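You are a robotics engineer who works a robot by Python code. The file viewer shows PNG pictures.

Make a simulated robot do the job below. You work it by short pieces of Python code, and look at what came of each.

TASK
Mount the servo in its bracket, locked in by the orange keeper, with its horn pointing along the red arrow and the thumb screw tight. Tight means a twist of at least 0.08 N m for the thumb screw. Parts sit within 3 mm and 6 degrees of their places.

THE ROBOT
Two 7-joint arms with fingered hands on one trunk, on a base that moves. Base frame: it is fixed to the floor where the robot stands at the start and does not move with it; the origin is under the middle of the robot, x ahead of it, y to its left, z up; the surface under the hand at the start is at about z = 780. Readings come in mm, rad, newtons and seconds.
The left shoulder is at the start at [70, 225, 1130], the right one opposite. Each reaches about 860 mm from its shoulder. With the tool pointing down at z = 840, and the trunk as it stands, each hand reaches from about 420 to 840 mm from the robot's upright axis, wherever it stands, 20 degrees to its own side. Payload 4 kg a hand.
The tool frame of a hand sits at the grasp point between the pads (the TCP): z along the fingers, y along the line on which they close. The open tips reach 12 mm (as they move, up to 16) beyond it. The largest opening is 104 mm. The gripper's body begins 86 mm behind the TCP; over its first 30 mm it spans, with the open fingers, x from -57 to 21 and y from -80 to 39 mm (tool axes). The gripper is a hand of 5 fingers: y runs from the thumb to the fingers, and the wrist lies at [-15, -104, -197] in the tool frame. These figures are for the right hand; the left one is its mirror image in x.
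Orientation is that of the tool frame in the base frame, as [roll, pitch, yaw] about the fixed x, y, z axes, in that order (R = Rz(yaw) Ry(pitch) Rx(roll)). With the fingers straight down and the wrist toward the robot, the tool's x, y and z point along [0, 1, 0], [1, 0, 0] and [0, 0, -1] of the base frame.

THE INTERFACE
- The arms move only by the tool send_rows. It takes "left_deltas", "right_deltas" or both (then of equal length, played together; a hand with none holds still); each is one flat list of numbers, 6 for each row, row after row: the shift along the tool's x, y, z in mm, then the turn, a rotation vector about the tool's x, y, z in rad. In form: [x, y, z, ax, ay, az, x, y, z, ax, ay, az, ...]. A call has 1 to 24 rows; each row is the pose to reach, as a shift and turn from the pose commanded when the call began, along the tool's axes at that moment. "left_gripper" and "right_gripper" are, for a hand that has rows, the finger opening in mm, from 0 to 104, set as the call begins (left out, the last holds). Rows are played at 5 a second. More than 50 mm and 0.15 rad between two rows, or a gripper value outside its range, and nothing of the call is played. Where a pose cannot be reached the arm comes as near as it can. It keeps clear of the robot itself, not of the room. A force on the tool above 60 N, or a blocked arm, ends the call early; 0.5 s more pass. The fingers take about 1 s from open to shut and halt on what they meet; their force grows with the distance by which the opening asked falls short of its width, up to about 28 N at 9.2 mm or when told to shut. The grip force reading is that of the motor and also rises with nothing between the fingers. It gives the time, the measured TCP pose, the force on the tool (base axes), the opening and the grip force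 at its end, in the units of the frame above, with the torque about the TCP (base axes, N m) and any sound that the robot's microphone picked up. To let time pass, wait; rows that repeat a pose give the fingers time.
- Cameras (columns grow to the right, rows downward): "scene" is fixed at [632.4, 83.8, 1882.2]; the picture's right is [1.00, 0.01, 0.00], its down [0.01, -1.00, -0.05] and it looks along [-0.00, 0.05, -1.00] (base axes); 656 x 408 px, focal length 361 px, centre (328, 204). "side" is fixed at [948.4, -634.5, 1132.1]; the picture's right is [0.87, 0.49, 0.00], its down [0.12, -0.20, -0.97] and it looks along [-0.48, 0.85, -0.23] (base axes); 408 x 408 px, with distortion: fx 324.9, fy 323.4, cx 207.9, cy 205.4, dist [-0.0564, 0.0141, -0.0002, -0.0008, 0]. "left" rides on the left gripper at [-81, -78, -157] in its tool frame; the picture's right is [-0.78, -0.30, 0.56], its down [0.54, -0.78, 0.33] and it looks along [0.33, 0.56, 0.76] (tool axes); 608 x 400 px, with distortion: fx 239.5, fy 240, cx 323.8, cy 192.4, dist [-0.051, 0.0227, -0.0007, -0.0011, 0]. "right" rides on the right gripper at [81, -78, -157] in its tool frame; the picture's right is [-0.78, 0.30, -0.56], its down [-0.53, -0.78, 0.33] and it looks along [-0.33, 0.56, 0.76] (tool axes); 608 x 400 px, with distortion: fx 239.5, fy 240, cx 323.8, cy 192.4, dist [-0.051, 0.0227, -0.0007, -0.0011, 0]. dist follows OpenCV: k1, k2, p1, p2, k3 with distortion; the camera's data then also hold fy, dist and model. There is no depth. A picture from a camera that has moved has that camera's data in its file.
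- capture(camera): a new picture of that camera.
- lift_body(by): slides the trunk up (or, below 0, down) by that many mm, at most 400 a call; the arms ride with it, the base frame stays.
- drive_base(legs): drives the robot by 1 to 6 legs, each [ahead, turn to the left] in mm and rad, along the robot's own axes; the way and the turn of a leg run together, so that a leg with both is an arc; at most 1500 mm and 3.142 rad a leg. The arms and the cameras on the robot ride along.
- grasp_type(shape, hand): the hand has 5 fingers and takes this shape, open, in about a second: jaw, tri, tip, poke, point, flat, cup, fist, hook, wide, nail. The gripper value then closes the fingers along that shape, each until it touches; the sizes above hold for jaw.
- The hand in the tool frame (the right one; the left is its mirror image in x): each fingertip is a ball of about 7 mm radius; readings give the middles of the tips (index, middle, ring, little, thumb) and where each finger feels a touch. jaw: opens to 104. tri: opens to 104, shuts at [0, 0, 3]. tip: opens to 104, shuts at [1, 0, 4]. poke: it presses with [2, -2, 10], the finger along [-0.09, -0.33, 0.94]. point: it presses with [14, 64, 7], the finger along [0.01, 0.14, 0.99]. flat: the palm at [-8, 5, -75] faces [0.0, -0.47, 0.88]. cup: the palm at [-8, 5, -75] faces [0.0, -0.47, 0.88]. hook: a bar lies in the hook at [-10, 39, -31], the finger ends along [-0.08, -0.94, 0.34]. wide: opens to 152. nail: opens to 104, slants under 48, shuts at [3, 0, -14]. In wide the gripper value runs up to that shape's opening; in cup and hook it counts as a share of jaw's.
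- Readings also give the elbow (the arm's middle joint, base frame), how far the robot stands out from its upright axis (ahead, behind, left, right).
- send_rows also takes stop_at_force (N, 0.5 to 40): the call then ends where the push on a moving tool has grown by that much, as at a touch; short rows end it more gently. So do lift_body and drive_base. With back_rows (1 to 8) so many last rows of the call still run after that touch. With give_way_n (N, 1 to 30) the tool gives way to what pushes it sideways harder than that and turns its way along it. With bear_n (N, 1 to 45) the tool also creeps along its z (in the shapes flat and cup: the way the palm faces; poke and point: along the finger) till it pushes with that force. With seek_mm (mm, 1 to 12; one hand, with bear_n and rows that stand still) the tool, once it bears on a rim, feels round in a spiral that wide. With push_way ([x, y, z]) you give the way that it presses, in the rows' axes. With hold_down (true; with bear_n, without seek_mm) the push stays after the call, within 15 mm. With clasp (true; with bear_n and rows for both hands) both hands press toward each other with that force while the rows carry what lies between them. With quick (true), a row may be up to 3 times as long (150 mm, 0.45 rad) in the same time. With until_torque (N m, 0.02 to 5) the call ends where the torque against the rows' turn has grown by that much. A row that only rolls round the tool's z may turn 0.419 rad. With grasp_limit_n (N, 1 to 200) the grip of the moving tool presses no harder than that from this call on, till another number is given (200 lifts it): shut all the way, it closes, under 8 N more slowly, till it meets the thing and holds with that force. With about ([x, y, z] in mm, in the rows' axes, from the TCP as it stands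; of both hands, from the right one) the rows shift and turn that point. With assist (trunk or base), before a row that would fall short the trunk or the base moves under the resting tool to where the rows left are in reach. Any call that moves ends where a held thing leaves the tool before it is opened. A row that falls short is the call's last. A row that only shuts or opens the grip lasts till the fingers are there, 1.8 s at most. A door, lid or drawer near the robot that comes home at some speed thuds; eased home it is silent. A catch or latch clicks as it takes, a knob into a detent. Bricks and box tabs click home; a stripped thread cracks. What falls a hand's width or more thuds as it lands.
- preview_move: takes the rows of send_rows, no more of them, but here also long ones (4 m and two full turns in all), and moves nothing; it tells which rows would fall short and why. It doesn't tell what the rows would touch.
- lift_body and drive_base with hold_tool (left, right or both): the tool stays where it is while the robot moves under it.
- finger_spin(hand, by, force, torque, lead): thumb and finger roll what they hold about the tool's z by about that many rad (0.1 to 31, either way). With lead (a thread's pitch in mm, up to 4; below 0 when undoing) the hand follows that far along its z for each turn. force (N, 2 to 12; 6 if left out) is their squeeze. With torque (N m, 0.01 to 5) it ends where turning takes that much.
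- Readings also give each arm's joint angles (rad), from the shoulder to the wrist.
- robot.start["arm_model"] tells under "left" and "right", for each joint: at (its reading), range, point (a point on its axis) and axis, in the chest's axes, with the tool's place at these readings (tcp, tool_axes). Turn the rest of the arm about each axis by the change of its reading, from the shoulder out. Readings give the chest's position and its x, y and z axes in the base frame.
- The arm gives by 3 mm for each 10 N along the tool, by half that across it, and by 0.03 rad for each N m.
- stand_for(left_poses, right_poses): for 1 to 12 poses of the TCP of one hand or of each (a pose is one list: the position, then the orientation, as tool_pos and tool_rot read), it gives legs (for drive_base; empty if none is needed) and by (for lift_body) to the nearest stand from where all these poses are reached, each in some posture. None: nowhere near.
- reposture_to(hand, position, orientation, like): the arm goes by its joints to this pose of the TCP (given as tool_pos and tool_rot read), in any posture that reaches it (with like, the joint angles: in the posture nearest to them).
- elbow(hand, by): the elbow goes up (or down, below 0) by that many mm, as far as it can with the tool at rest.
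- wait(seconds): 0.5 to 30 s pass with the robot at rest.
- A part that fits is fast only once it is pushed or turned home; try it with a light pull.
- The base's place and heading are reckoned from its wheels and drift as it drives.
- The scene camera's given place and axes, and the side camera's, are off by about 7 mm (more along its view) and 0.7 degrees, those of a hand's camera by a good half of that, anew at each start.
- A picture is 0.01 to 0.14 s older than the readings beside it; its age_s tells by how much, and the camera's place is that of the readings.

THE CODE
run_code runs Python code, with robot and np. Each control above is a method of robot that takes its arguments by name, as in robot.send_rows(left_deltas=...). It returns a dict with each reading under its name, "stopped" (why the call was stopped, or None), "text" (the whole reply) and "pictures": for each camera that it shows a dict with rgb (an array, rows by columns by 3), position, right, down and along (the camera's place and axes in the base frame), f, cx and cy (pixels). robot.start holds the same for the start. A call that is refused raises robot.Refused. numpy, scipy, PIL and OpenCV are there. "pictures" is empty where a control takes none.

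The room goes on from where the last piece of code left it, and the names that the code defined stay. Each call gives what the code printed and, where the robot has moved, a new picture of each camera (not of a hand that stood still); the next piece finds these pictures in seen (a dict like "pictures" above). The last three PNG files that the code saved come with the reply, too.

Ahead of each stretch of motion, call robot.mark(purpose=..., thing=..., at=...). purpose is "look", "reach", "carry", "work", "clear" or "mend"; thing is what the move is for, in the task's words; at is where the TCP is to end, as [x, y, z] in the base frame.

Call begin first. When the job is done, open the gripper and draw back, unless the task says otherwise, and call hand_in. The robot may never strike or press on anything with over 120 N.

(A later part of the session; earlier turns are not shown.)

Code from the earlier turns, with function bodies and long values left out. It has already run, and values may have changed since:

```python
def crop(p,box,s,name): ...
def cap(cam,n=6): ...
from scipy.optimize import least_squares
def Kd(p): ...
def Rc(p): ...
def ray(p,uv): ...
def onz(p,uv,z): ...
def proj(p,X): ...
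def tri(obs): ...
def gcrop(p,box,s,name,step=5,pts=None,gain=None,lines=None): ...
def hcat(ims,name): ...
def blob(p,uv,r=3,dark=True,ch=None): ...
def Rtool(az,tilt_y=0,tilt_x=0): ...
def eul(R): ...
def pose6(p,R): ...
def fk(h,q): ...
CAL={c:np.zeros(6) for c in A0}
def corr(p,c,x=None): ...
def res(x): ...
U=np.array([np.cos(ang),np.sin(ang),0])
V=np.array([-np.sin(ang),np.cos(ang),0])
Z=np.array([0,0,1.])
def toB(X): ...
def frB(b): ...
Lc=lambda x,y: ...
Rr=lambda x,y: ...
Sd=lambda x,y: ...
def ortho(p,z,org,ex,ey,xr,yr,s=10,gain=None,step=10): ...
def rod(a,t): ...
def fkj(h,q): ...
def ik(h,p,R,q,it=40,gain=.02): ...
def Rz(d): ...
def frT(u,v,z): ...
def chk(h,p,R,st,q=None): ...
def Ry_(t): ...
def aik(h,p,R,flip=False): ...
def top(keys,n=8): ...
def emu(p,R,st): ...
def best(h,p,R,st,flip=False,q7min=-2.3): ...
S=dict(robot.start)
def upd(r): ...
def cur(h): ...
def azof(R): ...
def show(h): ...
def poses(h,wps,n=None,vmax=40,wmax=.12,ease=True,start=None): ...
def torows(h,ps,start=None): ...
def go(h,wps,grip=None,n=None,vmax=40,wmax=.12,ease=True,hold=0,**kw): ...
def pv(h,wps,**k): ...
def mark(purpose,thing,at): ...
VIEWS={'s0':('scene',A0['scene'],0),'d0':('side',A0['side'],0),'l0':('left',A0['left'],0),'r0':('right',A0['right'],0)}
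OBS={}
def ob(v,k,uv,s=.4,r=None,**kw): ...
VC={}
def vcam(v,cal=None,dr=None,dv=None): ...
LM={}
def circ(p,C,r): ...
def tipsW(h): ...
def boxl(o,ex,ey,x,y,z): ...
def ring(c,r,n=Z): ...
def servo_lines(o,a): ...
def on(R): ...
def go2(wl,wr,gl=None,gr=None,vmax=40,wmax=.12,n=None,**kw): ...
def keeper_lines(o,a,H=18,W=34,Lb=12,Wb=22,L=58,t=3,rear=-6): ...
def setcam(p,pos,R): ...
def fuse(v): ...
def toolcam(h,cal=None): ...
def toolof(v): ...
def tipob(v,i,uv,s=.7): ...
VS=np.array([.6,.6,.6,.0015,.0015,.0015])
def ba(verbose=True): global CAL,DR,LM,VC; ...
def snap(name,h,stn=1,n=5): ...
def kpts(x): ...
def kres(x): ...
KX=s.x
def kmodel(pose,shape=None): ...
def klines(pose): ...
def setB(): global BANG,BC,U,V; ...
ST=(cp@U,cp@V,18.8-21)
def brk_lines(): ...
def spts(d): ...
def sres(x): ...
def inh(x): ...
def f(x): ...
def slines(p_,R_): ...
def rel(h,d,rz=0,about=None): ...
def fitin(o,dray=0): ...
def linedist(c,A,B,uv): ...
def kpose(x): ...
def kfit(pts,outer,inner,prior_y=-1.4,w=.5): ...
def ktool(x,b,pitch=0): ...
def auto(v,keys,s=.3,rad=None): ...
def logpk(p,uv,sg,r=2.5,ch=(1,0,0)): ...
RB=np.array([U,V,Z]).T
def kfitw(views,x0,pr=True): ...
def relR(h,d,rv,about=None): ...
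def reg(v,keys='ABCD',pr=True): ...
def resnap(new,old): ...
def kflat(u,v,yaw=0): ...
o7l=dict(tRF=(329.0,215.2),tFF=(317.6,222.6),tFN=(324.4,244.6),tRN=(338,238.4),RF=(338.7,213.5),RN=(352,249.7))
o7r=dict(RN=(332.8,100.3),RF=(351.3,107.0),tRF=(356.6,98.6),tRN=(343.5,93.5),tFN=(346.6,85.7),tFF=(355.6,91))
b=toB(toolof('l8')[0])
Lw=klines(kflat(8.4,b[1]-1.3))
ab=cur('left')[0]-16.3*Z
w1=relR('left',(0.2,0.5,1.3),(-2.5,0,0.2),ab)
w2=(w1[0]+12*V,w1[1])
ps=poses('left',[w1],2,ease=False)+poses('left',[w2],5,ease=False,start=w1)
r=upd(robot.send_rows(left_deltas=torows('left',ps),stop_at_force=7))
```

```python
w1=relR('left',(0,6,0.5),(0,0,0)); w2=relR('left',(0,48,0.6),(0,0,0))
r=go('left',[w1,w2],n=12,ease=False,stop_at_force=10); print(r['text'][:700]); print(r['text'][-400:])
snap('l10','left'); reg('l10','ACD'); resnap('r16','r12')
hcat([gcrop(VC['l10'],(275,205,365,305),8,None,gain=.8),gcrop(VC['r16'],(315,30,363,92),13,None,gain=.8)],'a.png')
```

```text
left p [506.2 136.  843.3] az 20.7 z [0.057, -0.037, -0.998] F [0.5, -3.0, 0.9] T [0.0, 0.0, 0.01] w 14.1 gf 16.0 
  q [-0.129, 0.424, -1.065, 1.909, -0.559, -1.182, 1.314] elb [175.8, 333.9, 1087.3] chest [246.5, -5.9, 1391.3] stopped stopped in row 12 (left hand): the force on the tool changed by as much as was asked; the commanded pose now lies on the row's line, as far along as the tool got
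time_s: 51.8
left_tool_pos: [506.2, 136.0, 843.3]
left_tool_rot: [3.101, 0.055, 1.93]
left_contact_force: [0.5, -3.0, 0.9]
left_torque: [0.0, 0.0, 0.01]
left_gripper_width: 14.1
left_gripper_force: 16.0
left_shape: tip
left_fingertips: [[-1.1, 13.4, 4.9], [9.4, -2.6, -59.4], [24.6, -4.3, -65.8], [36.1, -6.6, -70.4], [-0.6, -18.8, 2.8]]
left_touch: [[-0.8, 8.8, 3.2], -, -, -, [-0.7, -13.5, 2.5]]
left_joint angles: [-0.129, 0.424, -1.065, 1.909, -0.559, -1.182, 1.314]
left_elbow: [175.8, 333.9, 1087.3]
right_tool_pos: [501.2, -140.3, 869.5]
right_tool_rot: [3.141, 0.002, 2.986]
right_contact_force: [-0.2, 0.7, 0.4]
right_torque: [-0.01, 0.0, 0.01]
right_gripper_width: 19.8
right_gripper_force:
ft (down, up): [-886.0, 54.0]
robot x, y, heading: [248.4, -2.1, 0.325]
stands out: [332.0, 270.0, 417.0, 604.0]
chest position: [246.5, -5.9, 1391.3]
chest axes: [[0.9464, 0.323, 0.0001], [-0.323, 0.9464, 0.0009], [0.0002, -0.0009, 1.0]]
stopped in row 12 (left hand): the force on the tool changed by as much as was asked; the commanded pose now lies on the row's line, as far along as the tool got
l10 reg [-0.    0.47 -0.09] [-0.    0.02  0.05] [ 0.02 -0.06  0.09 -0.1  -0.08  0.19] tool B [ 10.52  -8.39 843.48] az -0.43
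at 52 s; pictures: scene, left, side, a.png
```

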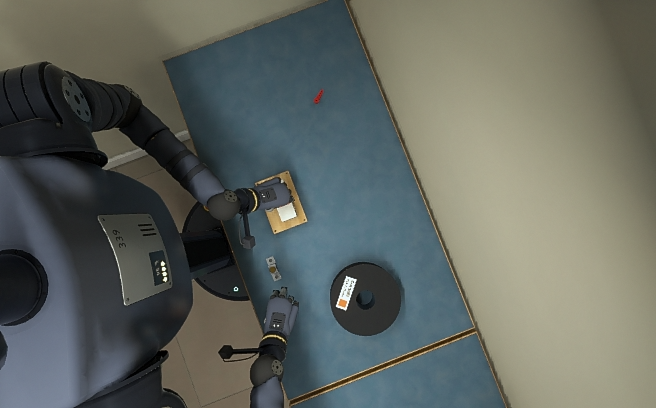

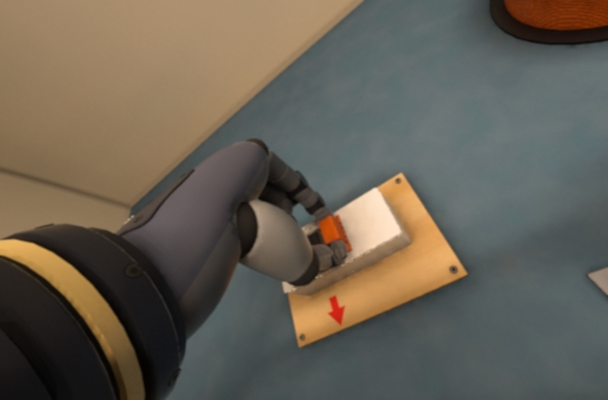

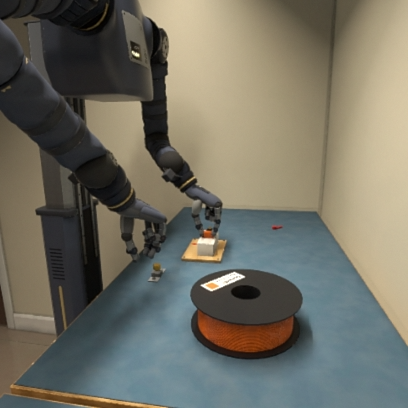

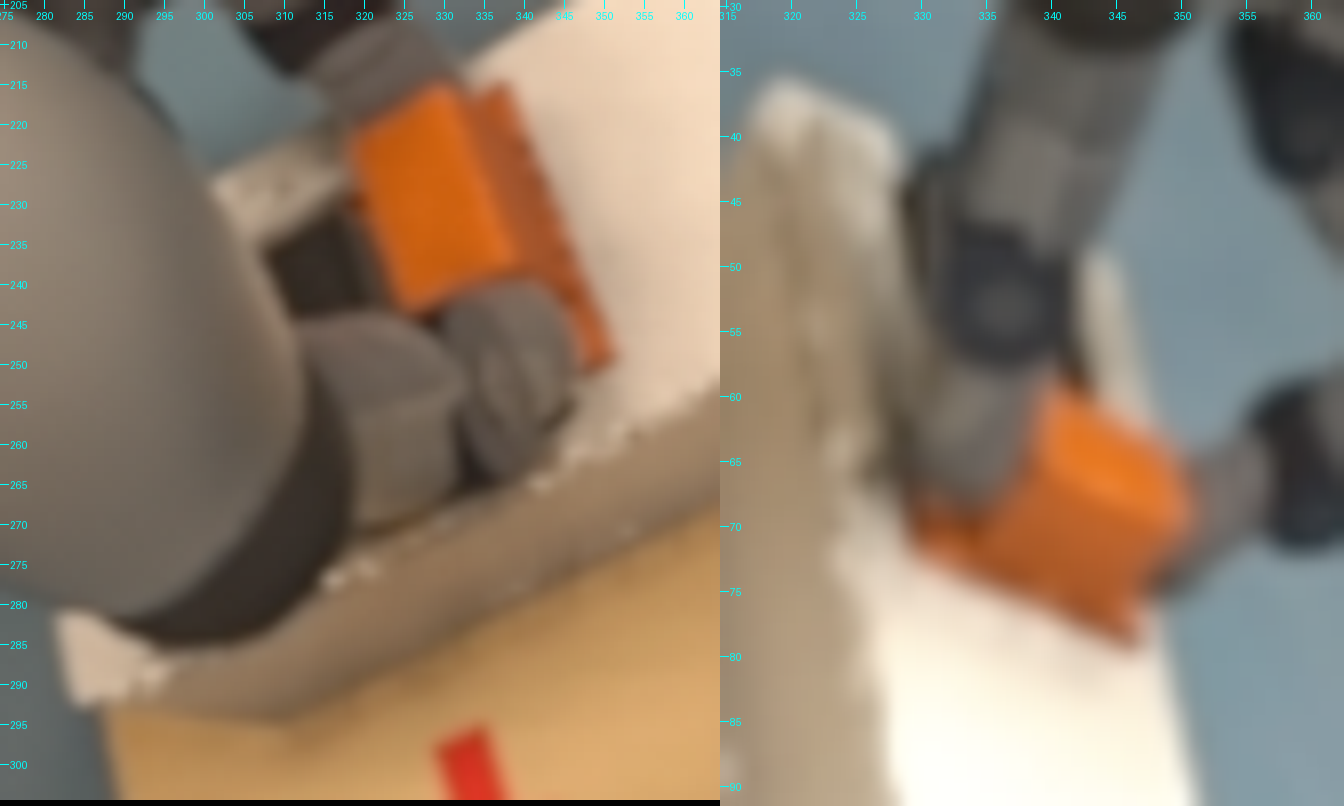

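```python
o10l=dict(tRF=(330.6,214.5),tFF=(318,221.7),tFN=(324.8,244.2),tRN=(339.5,237.8),RF=(338,214),RN=(351.8,249.7))
o10r=dict(RN=(329.6,73),RF=(346.4,80.3),tRF=(351.2,70),tRN=(338.5,65),tFN=(340.8,58.3),tFF=(349.5,63.8))
kp=kfitw({'l10':(o10l,[],.6),'r16':(o10r,[],.6)},[8,-9,826])
pseat=frB([8.4,21.9,797.3]); Rseat=RB@np.array([[0,1,0],[-1,0,0],[0,0,1.]]); Ls=slines(pseat,Rseat)
hcat([gcrop(VC['l10'],(298,208,345,255),14,None,gain=.55),gcrop(VC['l10'],(298,208,345,255),14,None,gain=.55,lines=[proj(VC['l10'],L) for L in Ls[1:2]+Ls[7:8]+klines(kp)[:6]])],'a.png')
hcat([gcrop(VC['l3'],(318,215,372,268),12,None,gain=.8),gcrop(VC['l0'],(310,186,345,222),18,None,gain=.8)],'b.png')
```

```text
keeper B [  7.85 -10.56 829.43] pitch,roll,yaw [ 4.01 -0.38 -0.05] sd [0.45 0.44 0.57] [1.37 1.03 0.86] cost 15.221253878589287
at 52 s; pictures: a.png, b.png
```

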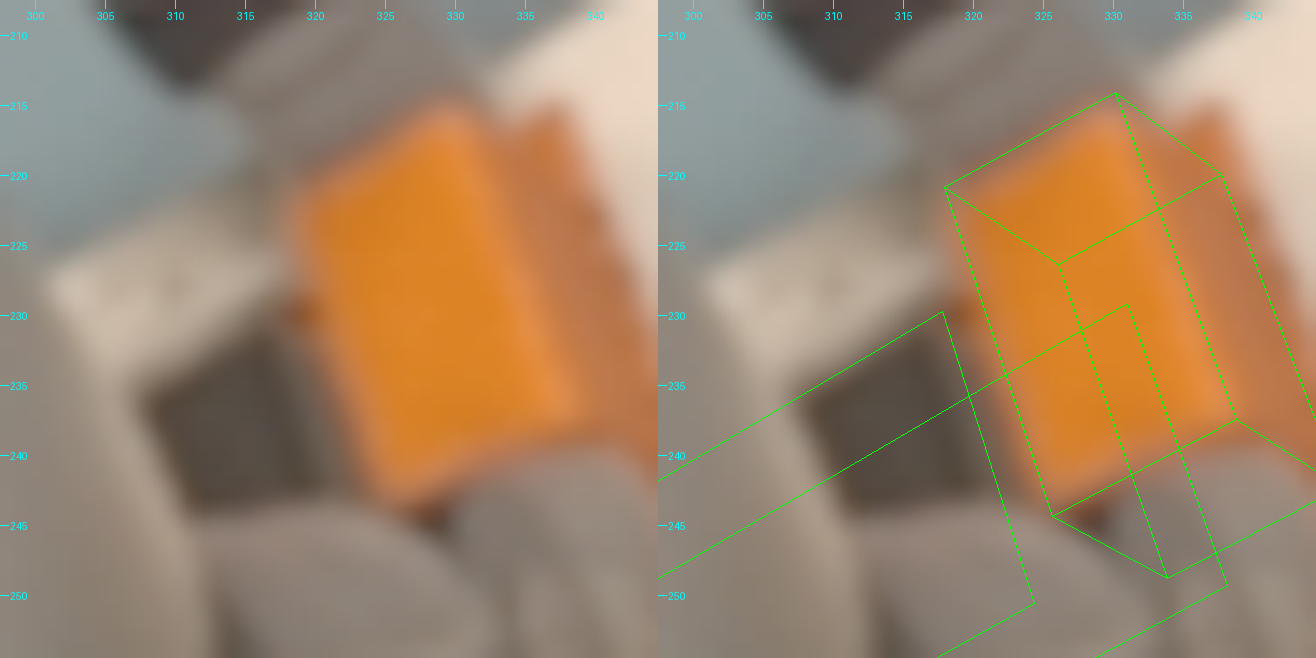

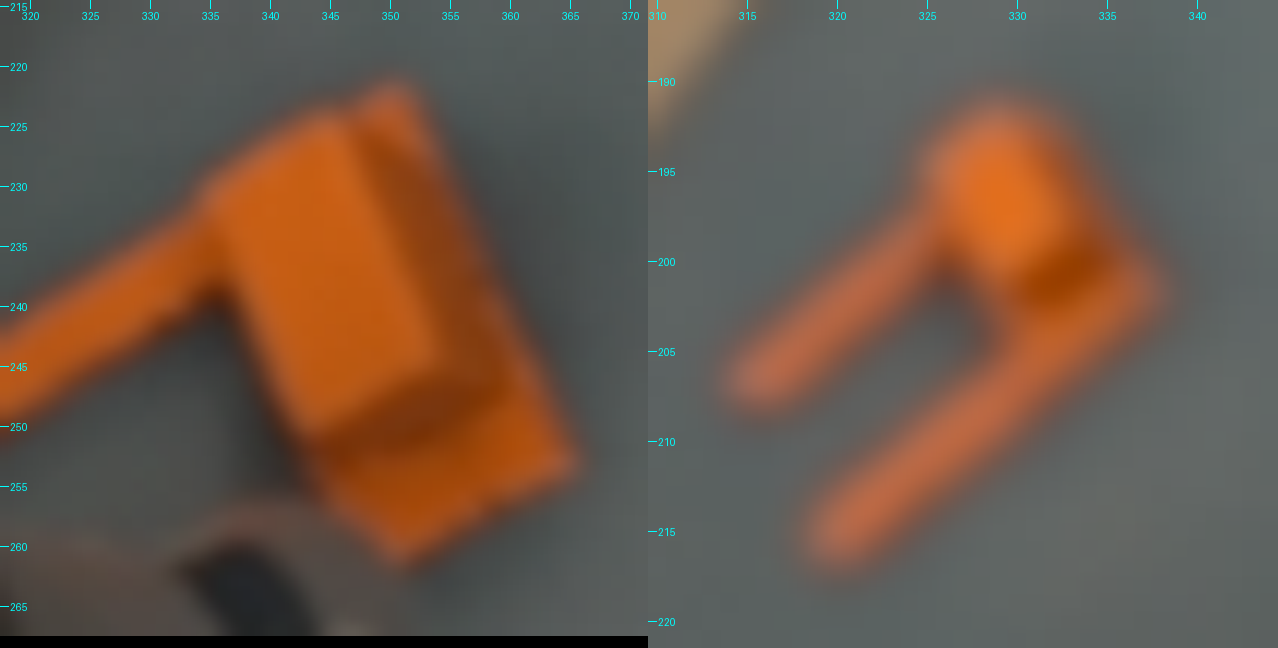

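```python
o=np.array(KX[:3]); a=np.radians(KX[3]); ey=np.array([np.cos(a),np.sin(a),0]); ex=np.cross(ey,Z)
for v,uv in [('l3',(343.3,254)),('l3',(336.3,238.5)),('l0',(326,199.3)),('l0',(329,203.8)),('l0',(314,207.8)),('l0',(318.7,216.8))]:
    X=onz(VC[v],uv,782)-o; print(v,uv,X@ex,X@ey)
r=go('left',[relR('left',(0,7,0),(0,0,0))],n=8,ease=False,hold=2,stop_at_force=13,grip=0,grasp_limit_n=20); print(r['text'][:480]); print(r['text'][-300:])
snap('l11','left'); reg('l11','ACD'); resnap('r17','r12')
hcat([gcrop(VC['l11'],(298,208,365,275),10,None,gain=.6),gcrop(VC['r17'],(315,30,363,92),13,None,gain=.8,pts=list(o10r.values()))],'a.png')
```

```text
l3 (343.3, 254) -8.919407262040753 13.758898252899526
l3 (336.3, 238.5) 8.535921670108607 14.647913101086036
l0 (326, 199.3) 10.8598972060924 15.341639843994736
l0 (329, 203.8) -4.9994538651311125 14.316377459782919
l0 (314, 207.8) 15.049610037444143 53.760857080430945
l0 (318.7, 216.8) -14.53329132512285 53.459083161044425
left p [506.8 135.9 843.3] az 20.9 z [0.058, -0.039, -0.998] F [4.8, -12.6, 1.7] T [-0.06, 0.03, -0.04] w 14.0 gf 20.2 
  q [-0.136, 0.431, -1.061, 1.913, -0.562, -1.176, 1.323] elb [169.5, 334.8, 1086.2] chest [246.2, -8.5, 1391.1] stopped None
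time_s: 54.0
left_tool_pos: [506.8, 135.9, 843.3]
left_tool_rot: [3.101, 0.057, 1.934]
left_contact_force: [4.8, -12.6, 1.7]
left_mean force: [5.27, -12.11, 0.53]
left_torque: [-0.06, 0.03, -0.04]
left_gripper_width: 14.0
left_gripper_force: 20.2
left_shape: tip
left_fingertips: [[-1.1, 13.4, 4.9], [9.4, -2.6, -59.4], [24.6, -4.3, -65.8], [36.1, -6.6, -70.4], [-1.8, -18.7, 3.8]]
left_touch: [[-1.5, 8.1, 3.7], -, -, -, [-2.7, -13.3, 3.4]]
left_joint angles: [-0.136, 0.431, -1.
a turn about the tool's z of: [1.92, -1.222]
trunk travel left (down, up): [-886.0, 54.0]
robot x, y, heading: [248.4, -2.1, 0.325]
stands out: [331.0, 270.0, 418.0, 605.0]
chest position: [246.2, -8.5, 1391.1]
chest axes: [[0.9465, 0.3228, -0.0002], [-0.3228, 0.9465, 0.0022], [0.0009, -0.002, 1.0]]
l11 reg [-0.21  1.25  0.07] [-0.05  0.01  0.05] [ 0.12 -0.06  0.02 -0.09 -0.14  0.28] tool B [ 10.4   -7.51 843.46] az -0.23
at 54 s; pictures: scene, side, a.png
```

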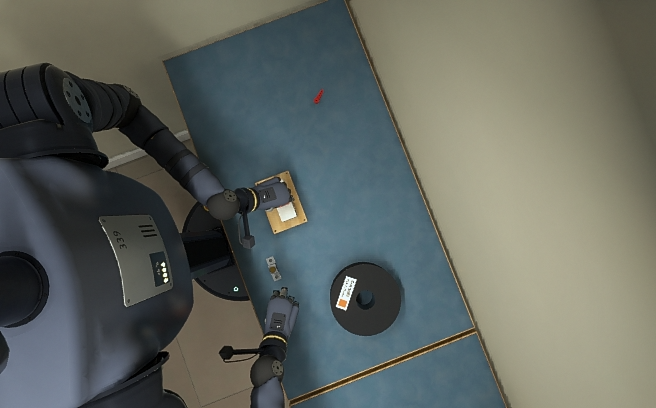

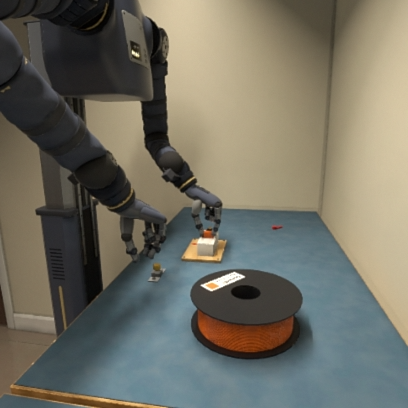

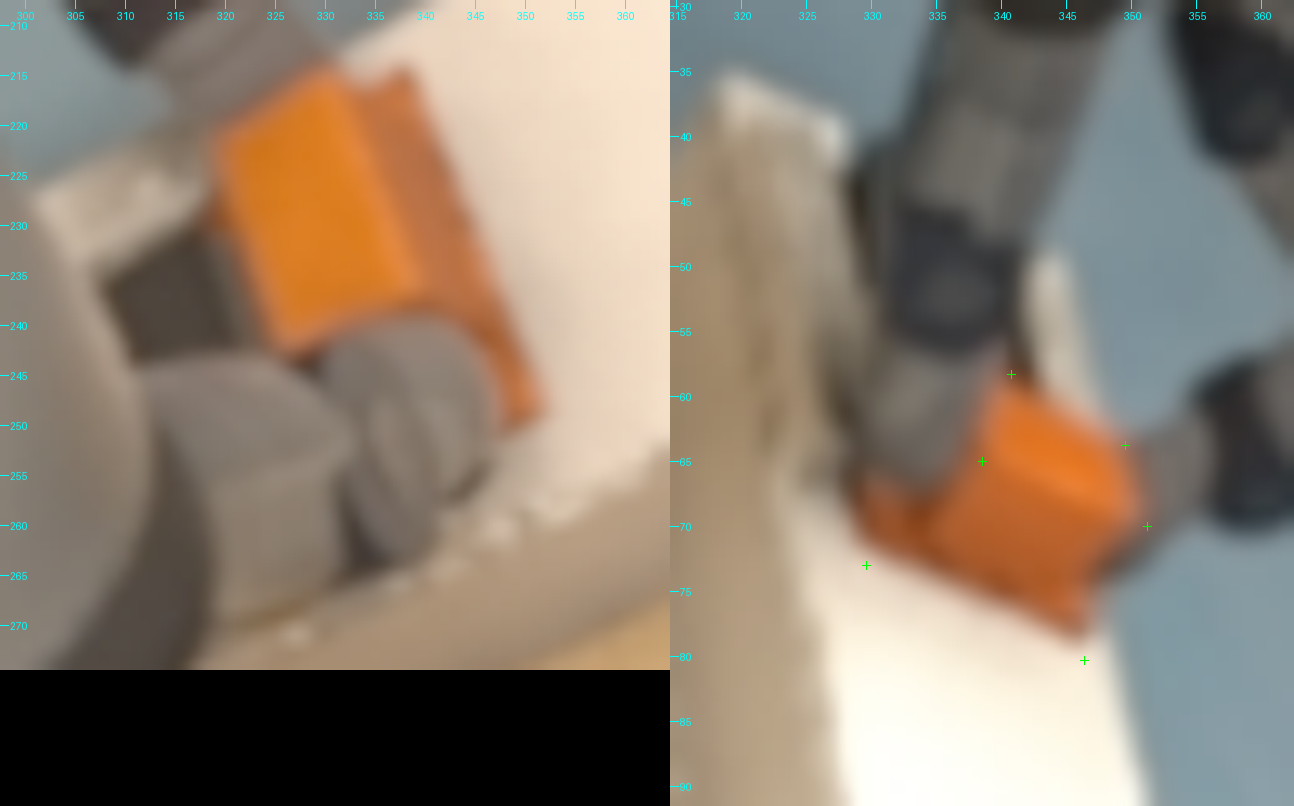

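```python
hc=LM['horn'].copy(); ha=np.degrees(np.arctan2(*(LM['h1']-LM['horn'])[1::-1])); print(hc,ha,LM['h1'],LM['h3'])
sh=LM['sh2'].copy(); st=ST+(260,)
for name,a0 in [('A',ha-90),('B',ha+90)]:
  for dl in ([0,-15] if name=='A' else [0,-15]):
    for ty in [-15,0,15]:
        m1=best('left',np.array([hc[0],hc[1],792.]),Rtool(a0+dl,ty),st); m2=best('left',sh+[0,0,8],Rtool(a0+dl+201-ha,ty),st)
        print(name,dl,ty,'pick %.2f'%m1[0],m1[1],'place %.2f'%m2[0],m2[1])
def pvl(h,wps):
    r=robot.preview_move(**{h+'_deltas':torows(h,wps)}); print(r['text'])
hp=np.array([hc[0],hc[1],792.]); up=np.array([0,0,70.])
for dl in [0,-15]:
    a=ha-90+dl; b=111+dl
    pvl('left',[(cur('left')[0]+up,cur('left')[1]),(hp+up,Rtool(a)),(hp,Rtool(a)),(hp+up,Rtool(a)),((hp+sh)/2+up,Rtool((a+b)/2)),(sh+up*.6,Rtool(b)),(sh+[0,0,4],Rtool(b))])
for dl in [0,-15]:
    a=ha+90+dl; b=-69+dl
    pvl('left',[(cur('left')[0]+up,cur('left')[1]),(hp+up,Rtool(a)),(hp,Rtool(a)),(hp+up,Rtool(a)),((hp+sh)/2+up,Rtool((a+b)/2)),(sh+up*.6,Rtool(b)),(sh+[0,0,4],Rtool(b))])
```

```text
[597.63 450.06 790.67] 60.88271656286153 [612.98 477.62 787.99] [606.18 465.94 786.63]
A 0 -15 pick 0.20 [ 1.03  0.08  2.3   0.8  -1.04 -1.26 -2.15] place 0.14 [-0.22 -0.01 -0.81  1.69 -0.79 -1.87  2.41]
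A 0 0 pick 0.53 [ 0.19  0.15  0.39  1.13  0.72 -1.22 -1.45] place -0.02 [-0.12 -0.05 -0.74  1.64 -0.62 -2.02  2.22]
A 0 15 pick 0.72 [-0.01  0.33  0.02  1.32  0.87 -0.81 -1.29] place 0.01 [ 0.68  0.23 -1.62  1.52  0.85 -2.    2.97]
A -15 -15 pick -0.04 [ 1.03  0.2   2.53  0.56 -1.47 -1.23 -2.16] place 0.29 [-0.32  0.03 -0.78  1.77 -0.88 -1.67  2.18]
A -15 0 pick 0.39 [ 0.39  0.02  0.75  0.99  0.38 -1.46 -1.87] place 0.09 [-0.16  0.   -0.79  1.71 -0.69 -1.91  2.02]
A -15 15 pick 0.62 [ 0.07  0.25  0.19  1.22  0.92 -1.06 -1.7 ] place 0.08 [ 0.8   0.19 -1.84  1.57  0.87 -1.93  2.89]
B 0 -15 pick 0.28 [ 0.39  0.01 -0.14  0.88 -0.52 -1.63  2.58] place 0.80 [ 0.08  0.54 -0.72  1.71  1.14 -1.2  -0.93]
B 0 0 pick 0.08 [ 1.08 -0.24  2.3   0.68 -2.69 -1.03  2.37] place 0.64 [-0.26  0.24 -0.3   1.87  0.76 -1.33 -1.27]
B 0 15 pick -1.00 None place 0.54 [-0.44  0.15 -0.22  1.97  0.65 -1.14 -1.52]
B -15 -15 pick 0.45 [ 0.28  0.06 -0.23  1.05 -0.52 -1.56  2.39] place 0.88 [ 0.43  0.64 -1.17  1.63  1.4  -1.1  -1.04]
B -15 0 pick 0.26 [ 0.42 -0.01 -0.02  0.86 -0.56 -1.61  2.13] place 0.70 [-0.05  0.47 -0.58  1.81  0.97 -1.27 -1.28]
B -15 15 pick -0.19 [ 1.05 -0.08  2.56  0.41 -3.   -1.21  2.1 ] place 0.60 [-0.33  0.25 -0.28  1.92  0.78 -1.25 -1.66]
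left hand would fall short: row 6 (row 6: the arm would meet the robot's body; short by 3.0 mm and 0.017 rad; the last pose is in reach with the trunk moved by 50.0 mm; with assist the robot looks for a place from which the rows are in reach)
left fingertips at the last pose, as now bent (base frame): [[481.0, 193.0, 842.0], [477.0, 175.0, 905.0], [463.0, 167.0, 912.0], [453.0, 161.0, 917.0], [493.0, 165.0, 843.0]]
every row is in reach
left fingertips at the last pose, as now bent (base frame): [[484.0, 194.0, 842.0], [476.0, 177.0, 905.0], [461.0, 173.0, 912.0], [449.0, 170.0, 917.0], [489.0, 163.0, 843.0]]
every row is in reach
left fingertips at the last pose, as now bent (base frame): [[489.0, 168.0, 842.0], [493.0, 185.0, 905.0], [507.0, 193.0, 912.0], [517.0, 199.0, 917.0], [476.0, 197.0, 843.0]]
every row is in reach
left fingertips at the last pose, as now bent (base frame): [[485.0, 168.0, 842.0], [494.0, 183.0, 905.0], [510.0, 187.0, 912.0], [521.0, 190.0, 917.0], [481.0, 199.0, 843.0]]
at 54 s; pictures: scene, side
```

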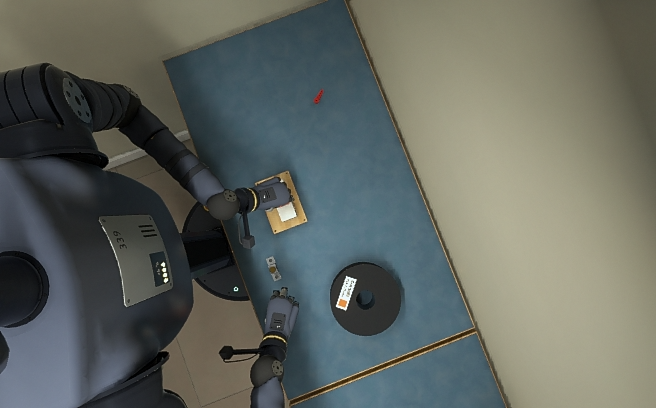

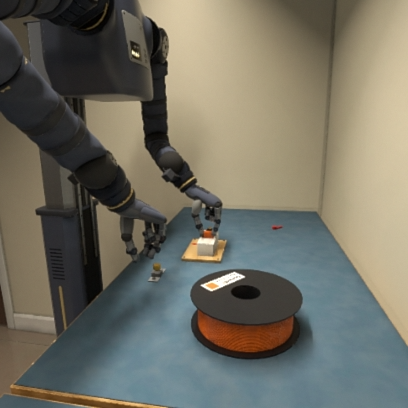

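```python
import re, json
def cmdpose(h):
    t=robot.preview_move(**{h+'_deltas':[0,0,0,0,0,0]})['text']; T=np.array(json.loads(re.search(r'(\[\[.*\]\])',t).group(1))); p,R=cur(h)
    return (T-np.array(S[h+'_fingertips'])@R.T).mean(0),R
c0=cmdpose('left'); p0,R0_=cur('left'); print(toB(c0[0]),toB(p0))
HA=141.; Rh=Rtool(HA); preh=np.array([hc[0],hc[1],822.])
rl=(p0-0.5*V+[0,0,.3],R0_)
ps=[rl,(rl[0]+[0,0,3],R0_)]+poses('left',[(p0+[0,0,40],Rtool(25)),(p0+[10,60,70],Rtool(45)),(preh+[-8,-25,45],Rtool(HA-12)),(preh,Rh)],vmax=35,wmax=.135,start=(rl[0]+[0,0,3],R0_))
print(len(ps)); print(robot.preview_move(left_deltas=torows('left',ps,c0))['text'])
```

```text
[ 11.75  -0.45 841.63] [ 11.98  -9.17 843.3 ]
20
every row is in reach
left fingertips at the last pose, as now bent (base frame): [[586.0, 460.0, 821.0], [592.0, 442.0, 884.0], [584.0, 428.0, 891.0], [578.0, 418.0, 895.0], [611.0, 441.0, 822.0]]
at 54 s; pictures: scene, side
```

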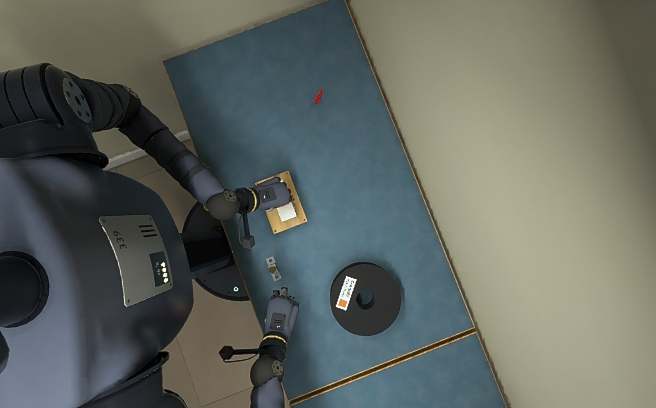

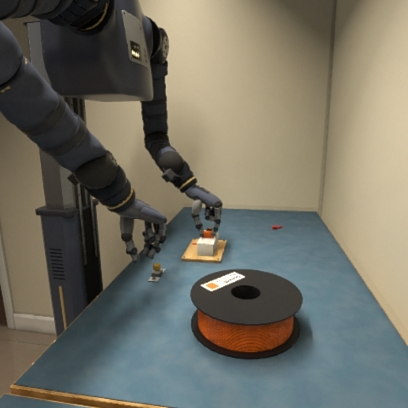

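```python
rl=(p0+2*V+[0,0,-.3],R0_)
ps=[rl,(rl[0]+[0,0,4],R0_)]+poses('left',[(p0+[0,0,40],Rtool(25)),(p0+[10,60,70],Rtool(45)),(preh+[-8,-25,45],Rtool(HA-12)),(preh,Rh)],vmax=35,wmax=.13,start=(rl[0]+[0,0,4],R0_))
mark('reach','horn',[hc[0],hc[1],793])
r=upd(robot.send_rows(left_deltas=torows('left',ps,c0),left_gripper=38)); show('left'); print(S['left_fingertips'])
snap('l12','left',n=8); snap('r18','right',n=8); snap('s18','scene',n=8); snap('d18','side',n=8)
gcrop(VC['l12'],(295,185,395,285),11,'a.png',gain=.8)
hcat([gcrop(VC['r18'],(305,25,365,105),11,None,gain=.8),gcrop(VC['s18'],(262,172,302,226),16,None)],'b.png')
```

```text
left p [594.7 449.9 824.3] az 141.0 z [-0.004, 0.01, -1.0] F [-0.3, 0.3, 0.8] T [0.0, -0.02, -0.05] w 37.9 gf 0.0 
  q [0.412, 0.007, -0.03, 0.976, -0.529, -1.754, 2.155] elb [377.1, 279.4, 1095.3] chest [245.6, -4.4, 1391.3] stopped None
[[0.0, 25.2, 4.5], [8.7, -3.4, -46.9], [25.2, -7.1, -55.7], [36.4, -8.5, -62.1], [0.1, -26.7, 3.0]]
at 59 s; pictures: scene, left, side, a.png, b.png
```

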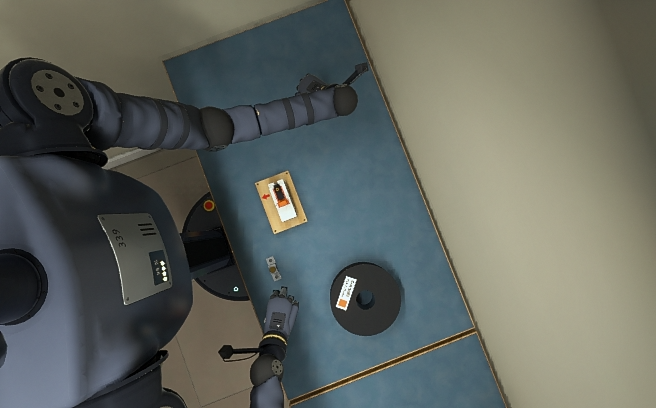

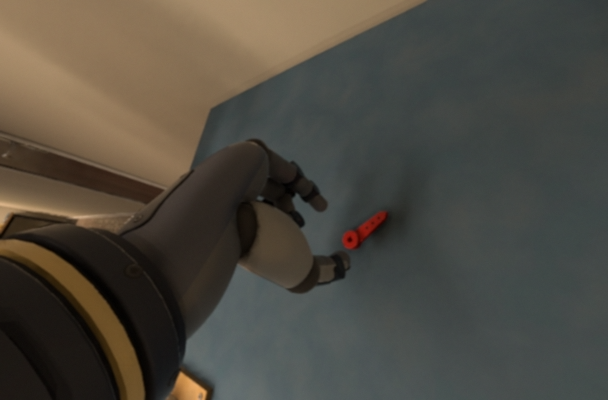

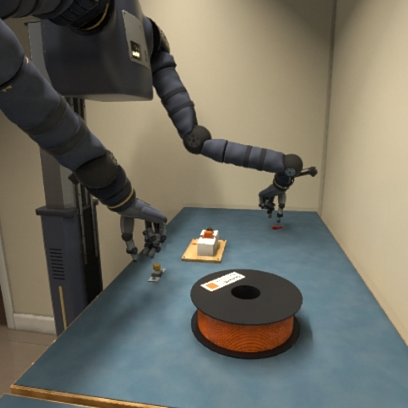

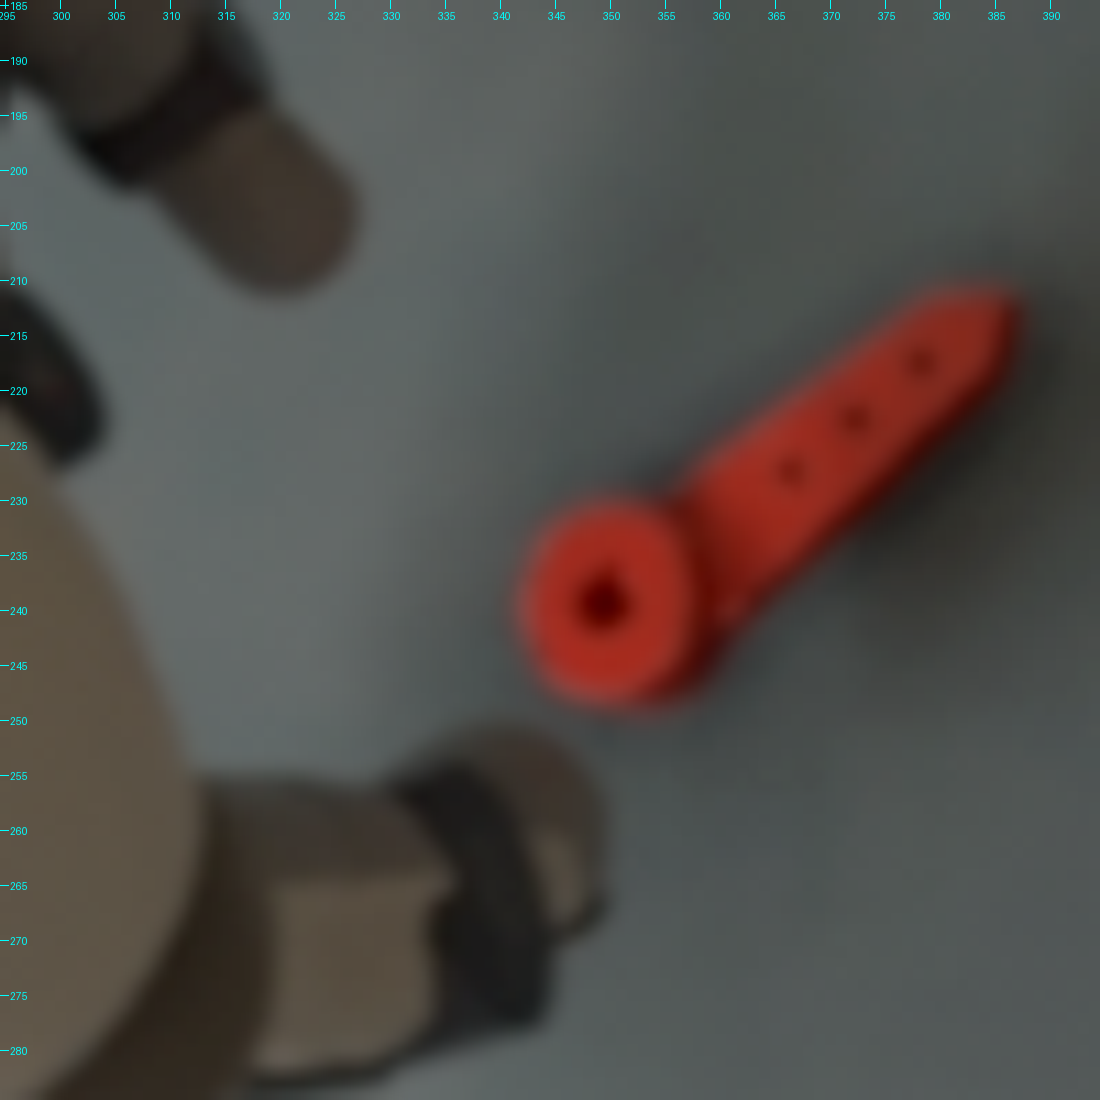

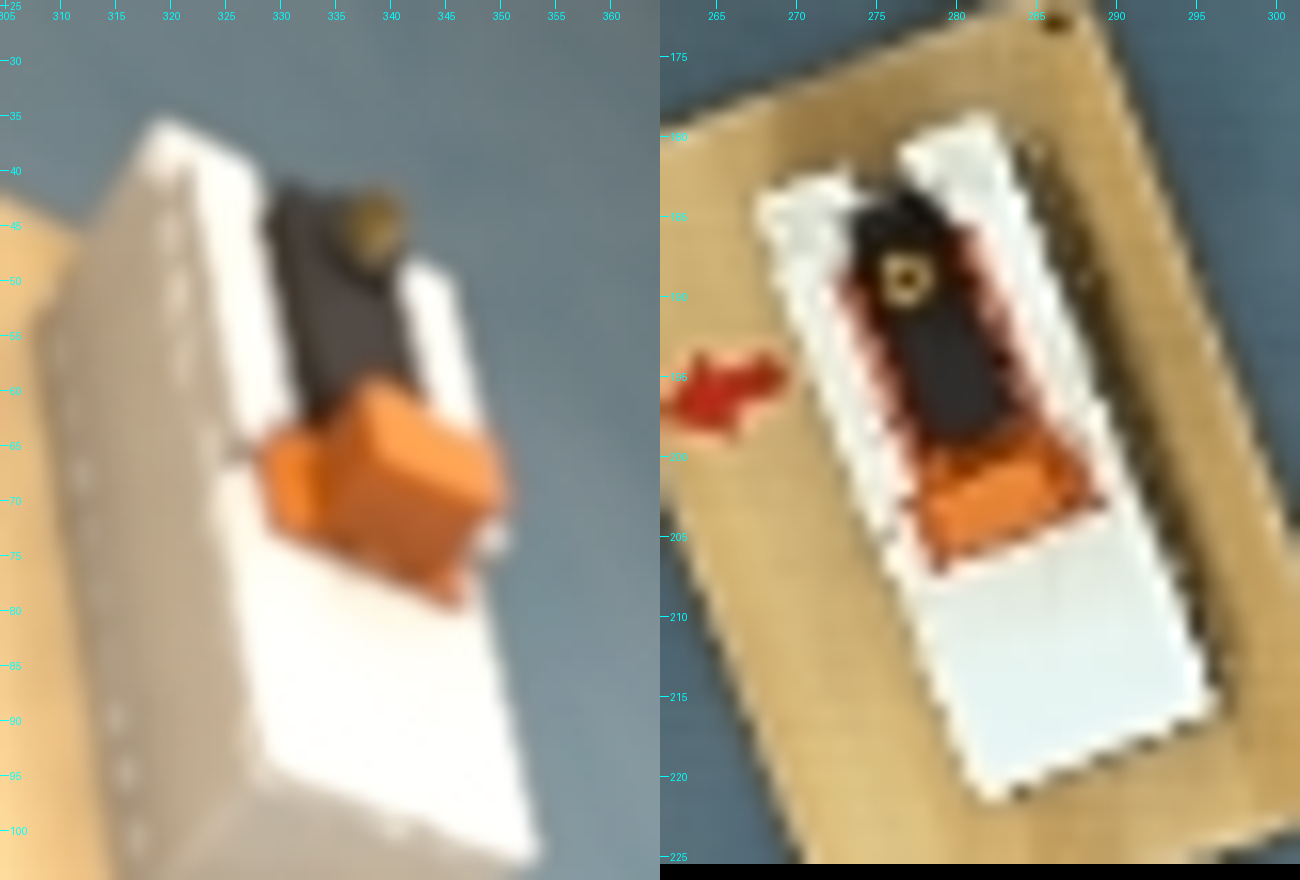

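```python
p=VIEWS['l12'][1]
print(ob('l12','horn',(349.4,239.3),.3,4,ch=(1,0,0)))
for k,uv in [('h1',(378.3,217.3)),('h2',(372.3,222.6)),('h3',(366.3,227.2))]: print(ob('l12',k,logpk(p,uv,1.1,1.5),.3))
ob('s18','sh2',(276.8,188.8),.25); tipob('l12',0,(320.0,204.3)); ob('l12','B',(198,390.5),3)
del OBS['l12','B']
ba(False); setB(); RB=np.array([U,V,Z]).T; tcl=toolcam('left')
for k in ['horn','h1','h2','h3','sh2']: print(k,LM[k],np.degrees(np.arctan2(*(LM[k]-LM['horn'])[1::-1])),np.linalg.norm((LM[k]-LM['horn'])[:2]))
print(toB(LM['sh2']),CAL['left'])
tp,tR=toolof('l12'); print('tool',tp,cur('left')[0],cmdpose('left')[0],'horn in tool',tR.T@(LM['horn']-tp))
hc=LM['horn']
rs=[ring(hc,8.5),ring(hc-9*Z,8.5)]
hcat([gcrop(VC['l12'],(335,205,392,255),12,None,gain=.7,lines=[proj(VC['l12'],L) for L in rs]),gcrop(VC['l1'],(265,310,303,338),16,None,gain=.7,lines=[proj(VC['l1'],L) for L in rs])],'a.png')
```

```text
[349.42 239.31]
[378.25 217.55]
[372.35 222.65]
[366.45 227.45]
cost 32.5 351
d0 {'kRF': [-0.8, 0.1]}
l6 {'sh2': [-1.1, -0.2]}
r1 {'or': [-0.4, -0.6]}
r10 {'sh2': [-0.5, 0.4]}
r2 {'C': [-1.0, 0.1]}
[492.42 140.28   0.  ] 21.077468508526966
horn [597.87 450.36 789.94] 0.0 0.0
h1 [613.12 478.56 785.85] 61.59582413344053 32.061302962342836
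h2 [609.77 472.5  785.67] 61.75856235466867 25.13386996889424
h3 [606.4  466.39 785.61] 61.99426109087355 18.156001304352326
sh2 [488.58 172.99 843.72] -111.50679320471784 298.1289861562846
[  8.18  31.9  843.72] [-0.4   4.99 -1.94 -0.    0.    0.  ]
tool [594.42 450.75 824.63] [594.7 449.9 824.3] [596.15 450.83 825.07] horn in tool [-1.73 -3.28 34.67]
at 59 s; pictures: scene, side, a.png
```

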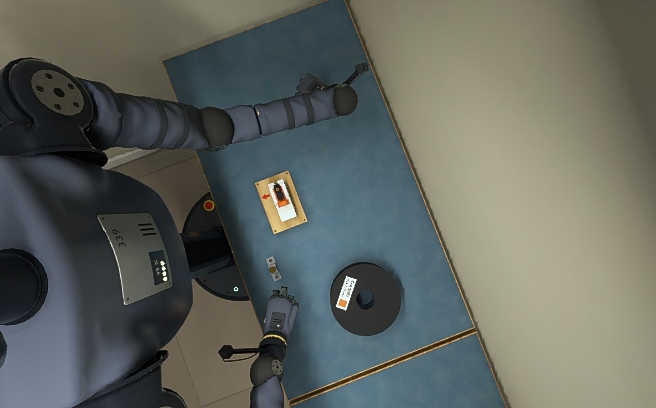

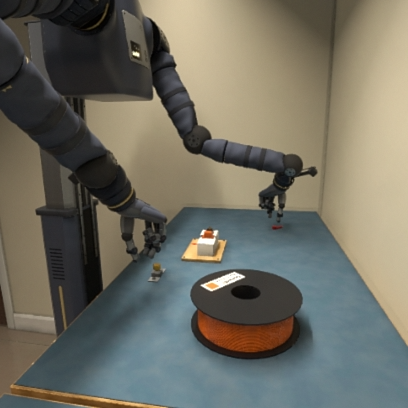

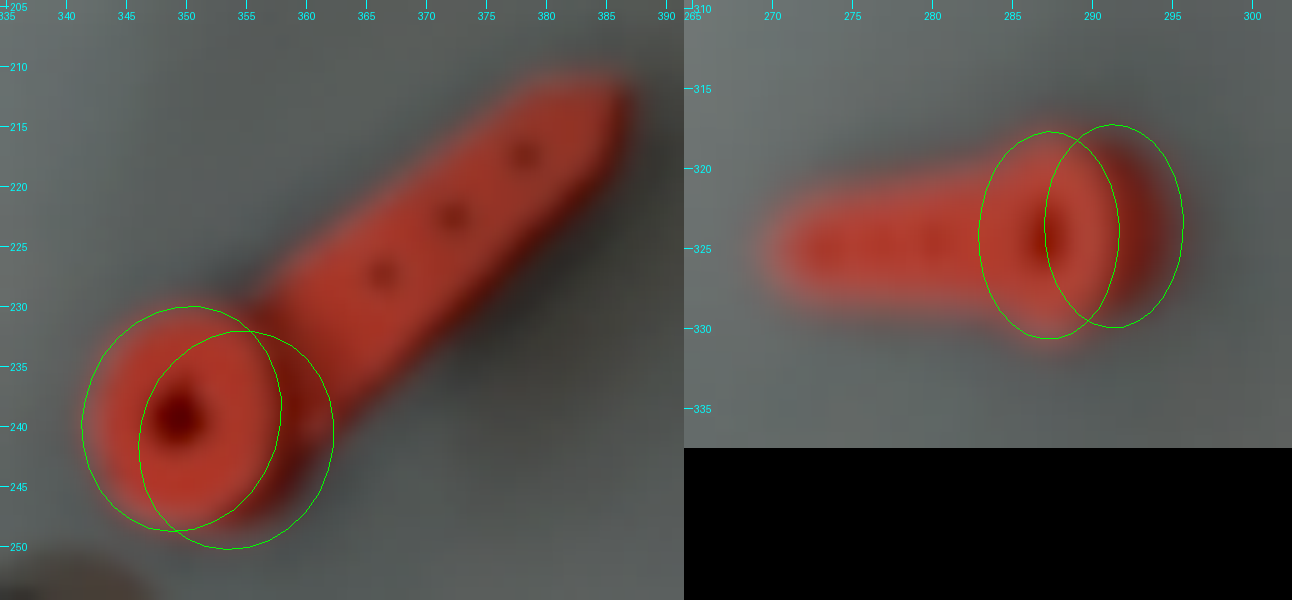

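```python
p0,R0_=cur('left'); dxy=LM['horn']-tp; dxy[2]=0; dxy=dxy+R0_@np.array([.3,.2,0])
Rh=Rtool(141.3)
w1=(p0+dxy+[0,0,-19],Rh); w2=(p0+dxy+[0,0,-35],Rh)
ps=poses('left',[w1],2,ease=False)+poses('left',[w2],6,ease=False,start=w1)
r=upd(robot.send_rows(left_deltas=torows('left',ps),left_gripper=27,stop_at_force=3)); show('left'); print(S['left_fingertips'],S.get('left_touch'))
p=snap('l13','left',n=8)
def hornpx(v,guess):
    p=VIEWS[v][1]; o={'horn':blob(p,guess['horn'],4,ch=(1,0,0))}
    for k in['h1','h2','h3']: o[k]=logpk(p,guess[k],1.2,2.5)
    return o
g={k:proj(VC['l13'],LM[k])[0] for k in['horn','h1','h2','h3']}; o13=hornpx('l13',g); print({k:o13[k]-g[k] for k in g})
def place(v,o):
    s=least_squares(lambda x:np.r_[np.concatenate([(proj(vcam(v,dv=x),LM[k])[0]-o[k])/.25 for k in o]),x/VS],np.zeros(6),x_scale=VS); VC[v]=vcam(v,dv=s.x)
place('l13',o13); tp,tR=toolof('l13'); print('tool',tp,'horn in tool',tR.T@(LM['horn']-tp))
gcrop(VC['l13'],(300,185,390,270),12,'a.png',gain=.7,pts=list(o13.values()))
```

```text
left p [600.1 450.4 793.1] az 141.4 z [0.002, -0.0, -1.0] F [-0.3, 0.1, 2.1] T [0.03, 0.0, 0.01] w 26.5 gf 0.1 
  q [0.475, 0.0, -0.016, 0.771, -0.522, -1.63, 2.227] elb [401.2, 283.2, 1106.0] chest [245.5, -4.7, 1391.3] stopped stopped in row 8 (left hand): the force on the tool changed by as much as was asked; the commanded pose now lies on the row's line, as far along as the tool got
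[[0.5, 19.9, 3.6], [8.7, -3.4, -46.9], [25.3, -7.4, -54.7], [37.0, -8.3, -61.8], [0.6, -22.5, 3.0]] [[-3.0, 22.1, 13.0], None, None, None, None]
{'horn': array([-0.07, -1.3 ]), 'h1': array([ 0.48, -1.19]), 'h2': array([ 0.5 , -1.17]), 'h3': array([ 0.41, -1.06])}
tool [599.9  450.56 793.31] horn in tool [1.42 1.47 3.37]
at 62 s; pictures: scene, left, side, a.png
```

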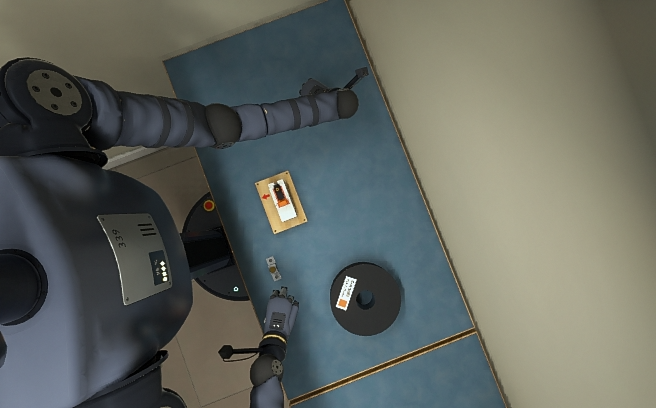

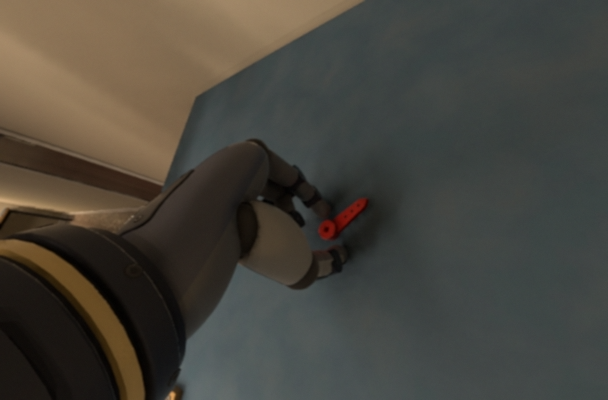

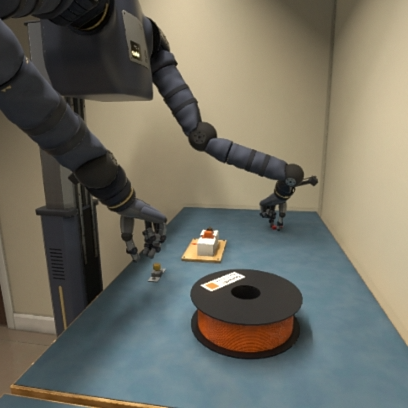

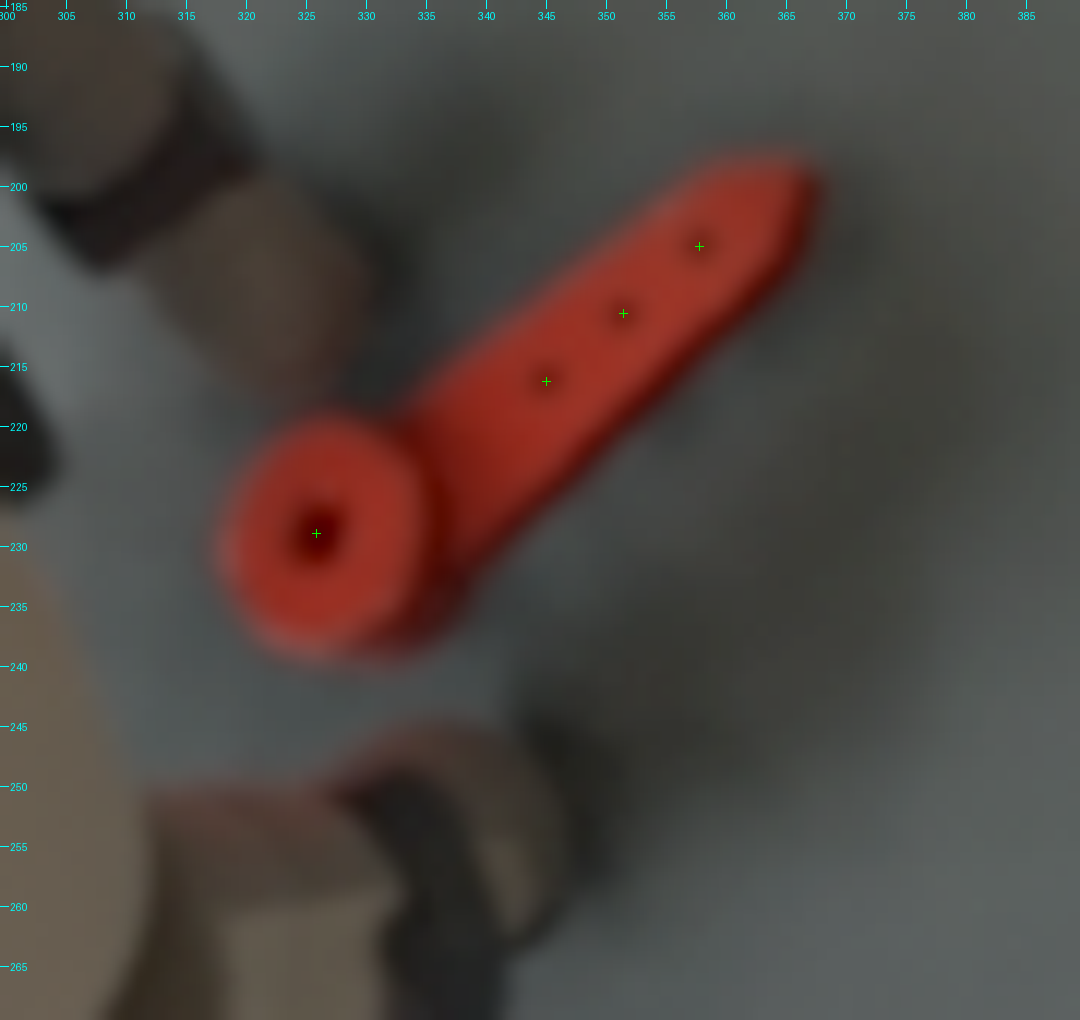

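```python
r=upd(robot.send_rows(left_deltas=[1.3,2.1,-0.3,0,0,0]*2)); show('left')
p=snap('l14','left',n=6); o14=hornpx('l14',{k:o13[k]+[2,1.5] for k in o13}); place('l14',o14); tp,tR=toolof('l14'); print('horn in tool',tR.T@(LM['horn']-tp),S['left_fingertips'])
```

```text
left p [595.1 449.6 792.2] az 141.4 z [0.001, -0.001, -1.0] F [-0.1, 0.9, 0.3] T [-0.03, 0.01, 0.01] w 30.8 gf 0.0 
  q [0.461, 0.0, -0.016, 0.794, -0.52, -1.637, 2.222] elb [393.5, 284.7, 1104.4] chest [245.8, -4.2, 1391.2] stopped None
horn in tool [-1.27 -1.51  2.01] [[0.3, 21.1, 3.2], [8.7, -3.4, -46.9], [25.3, -7.4, -54.7], [37.0, -8.3, -61.8], [0.6, -22.5, 3.0]]
at 63 s; pictures: scene, left, side
```

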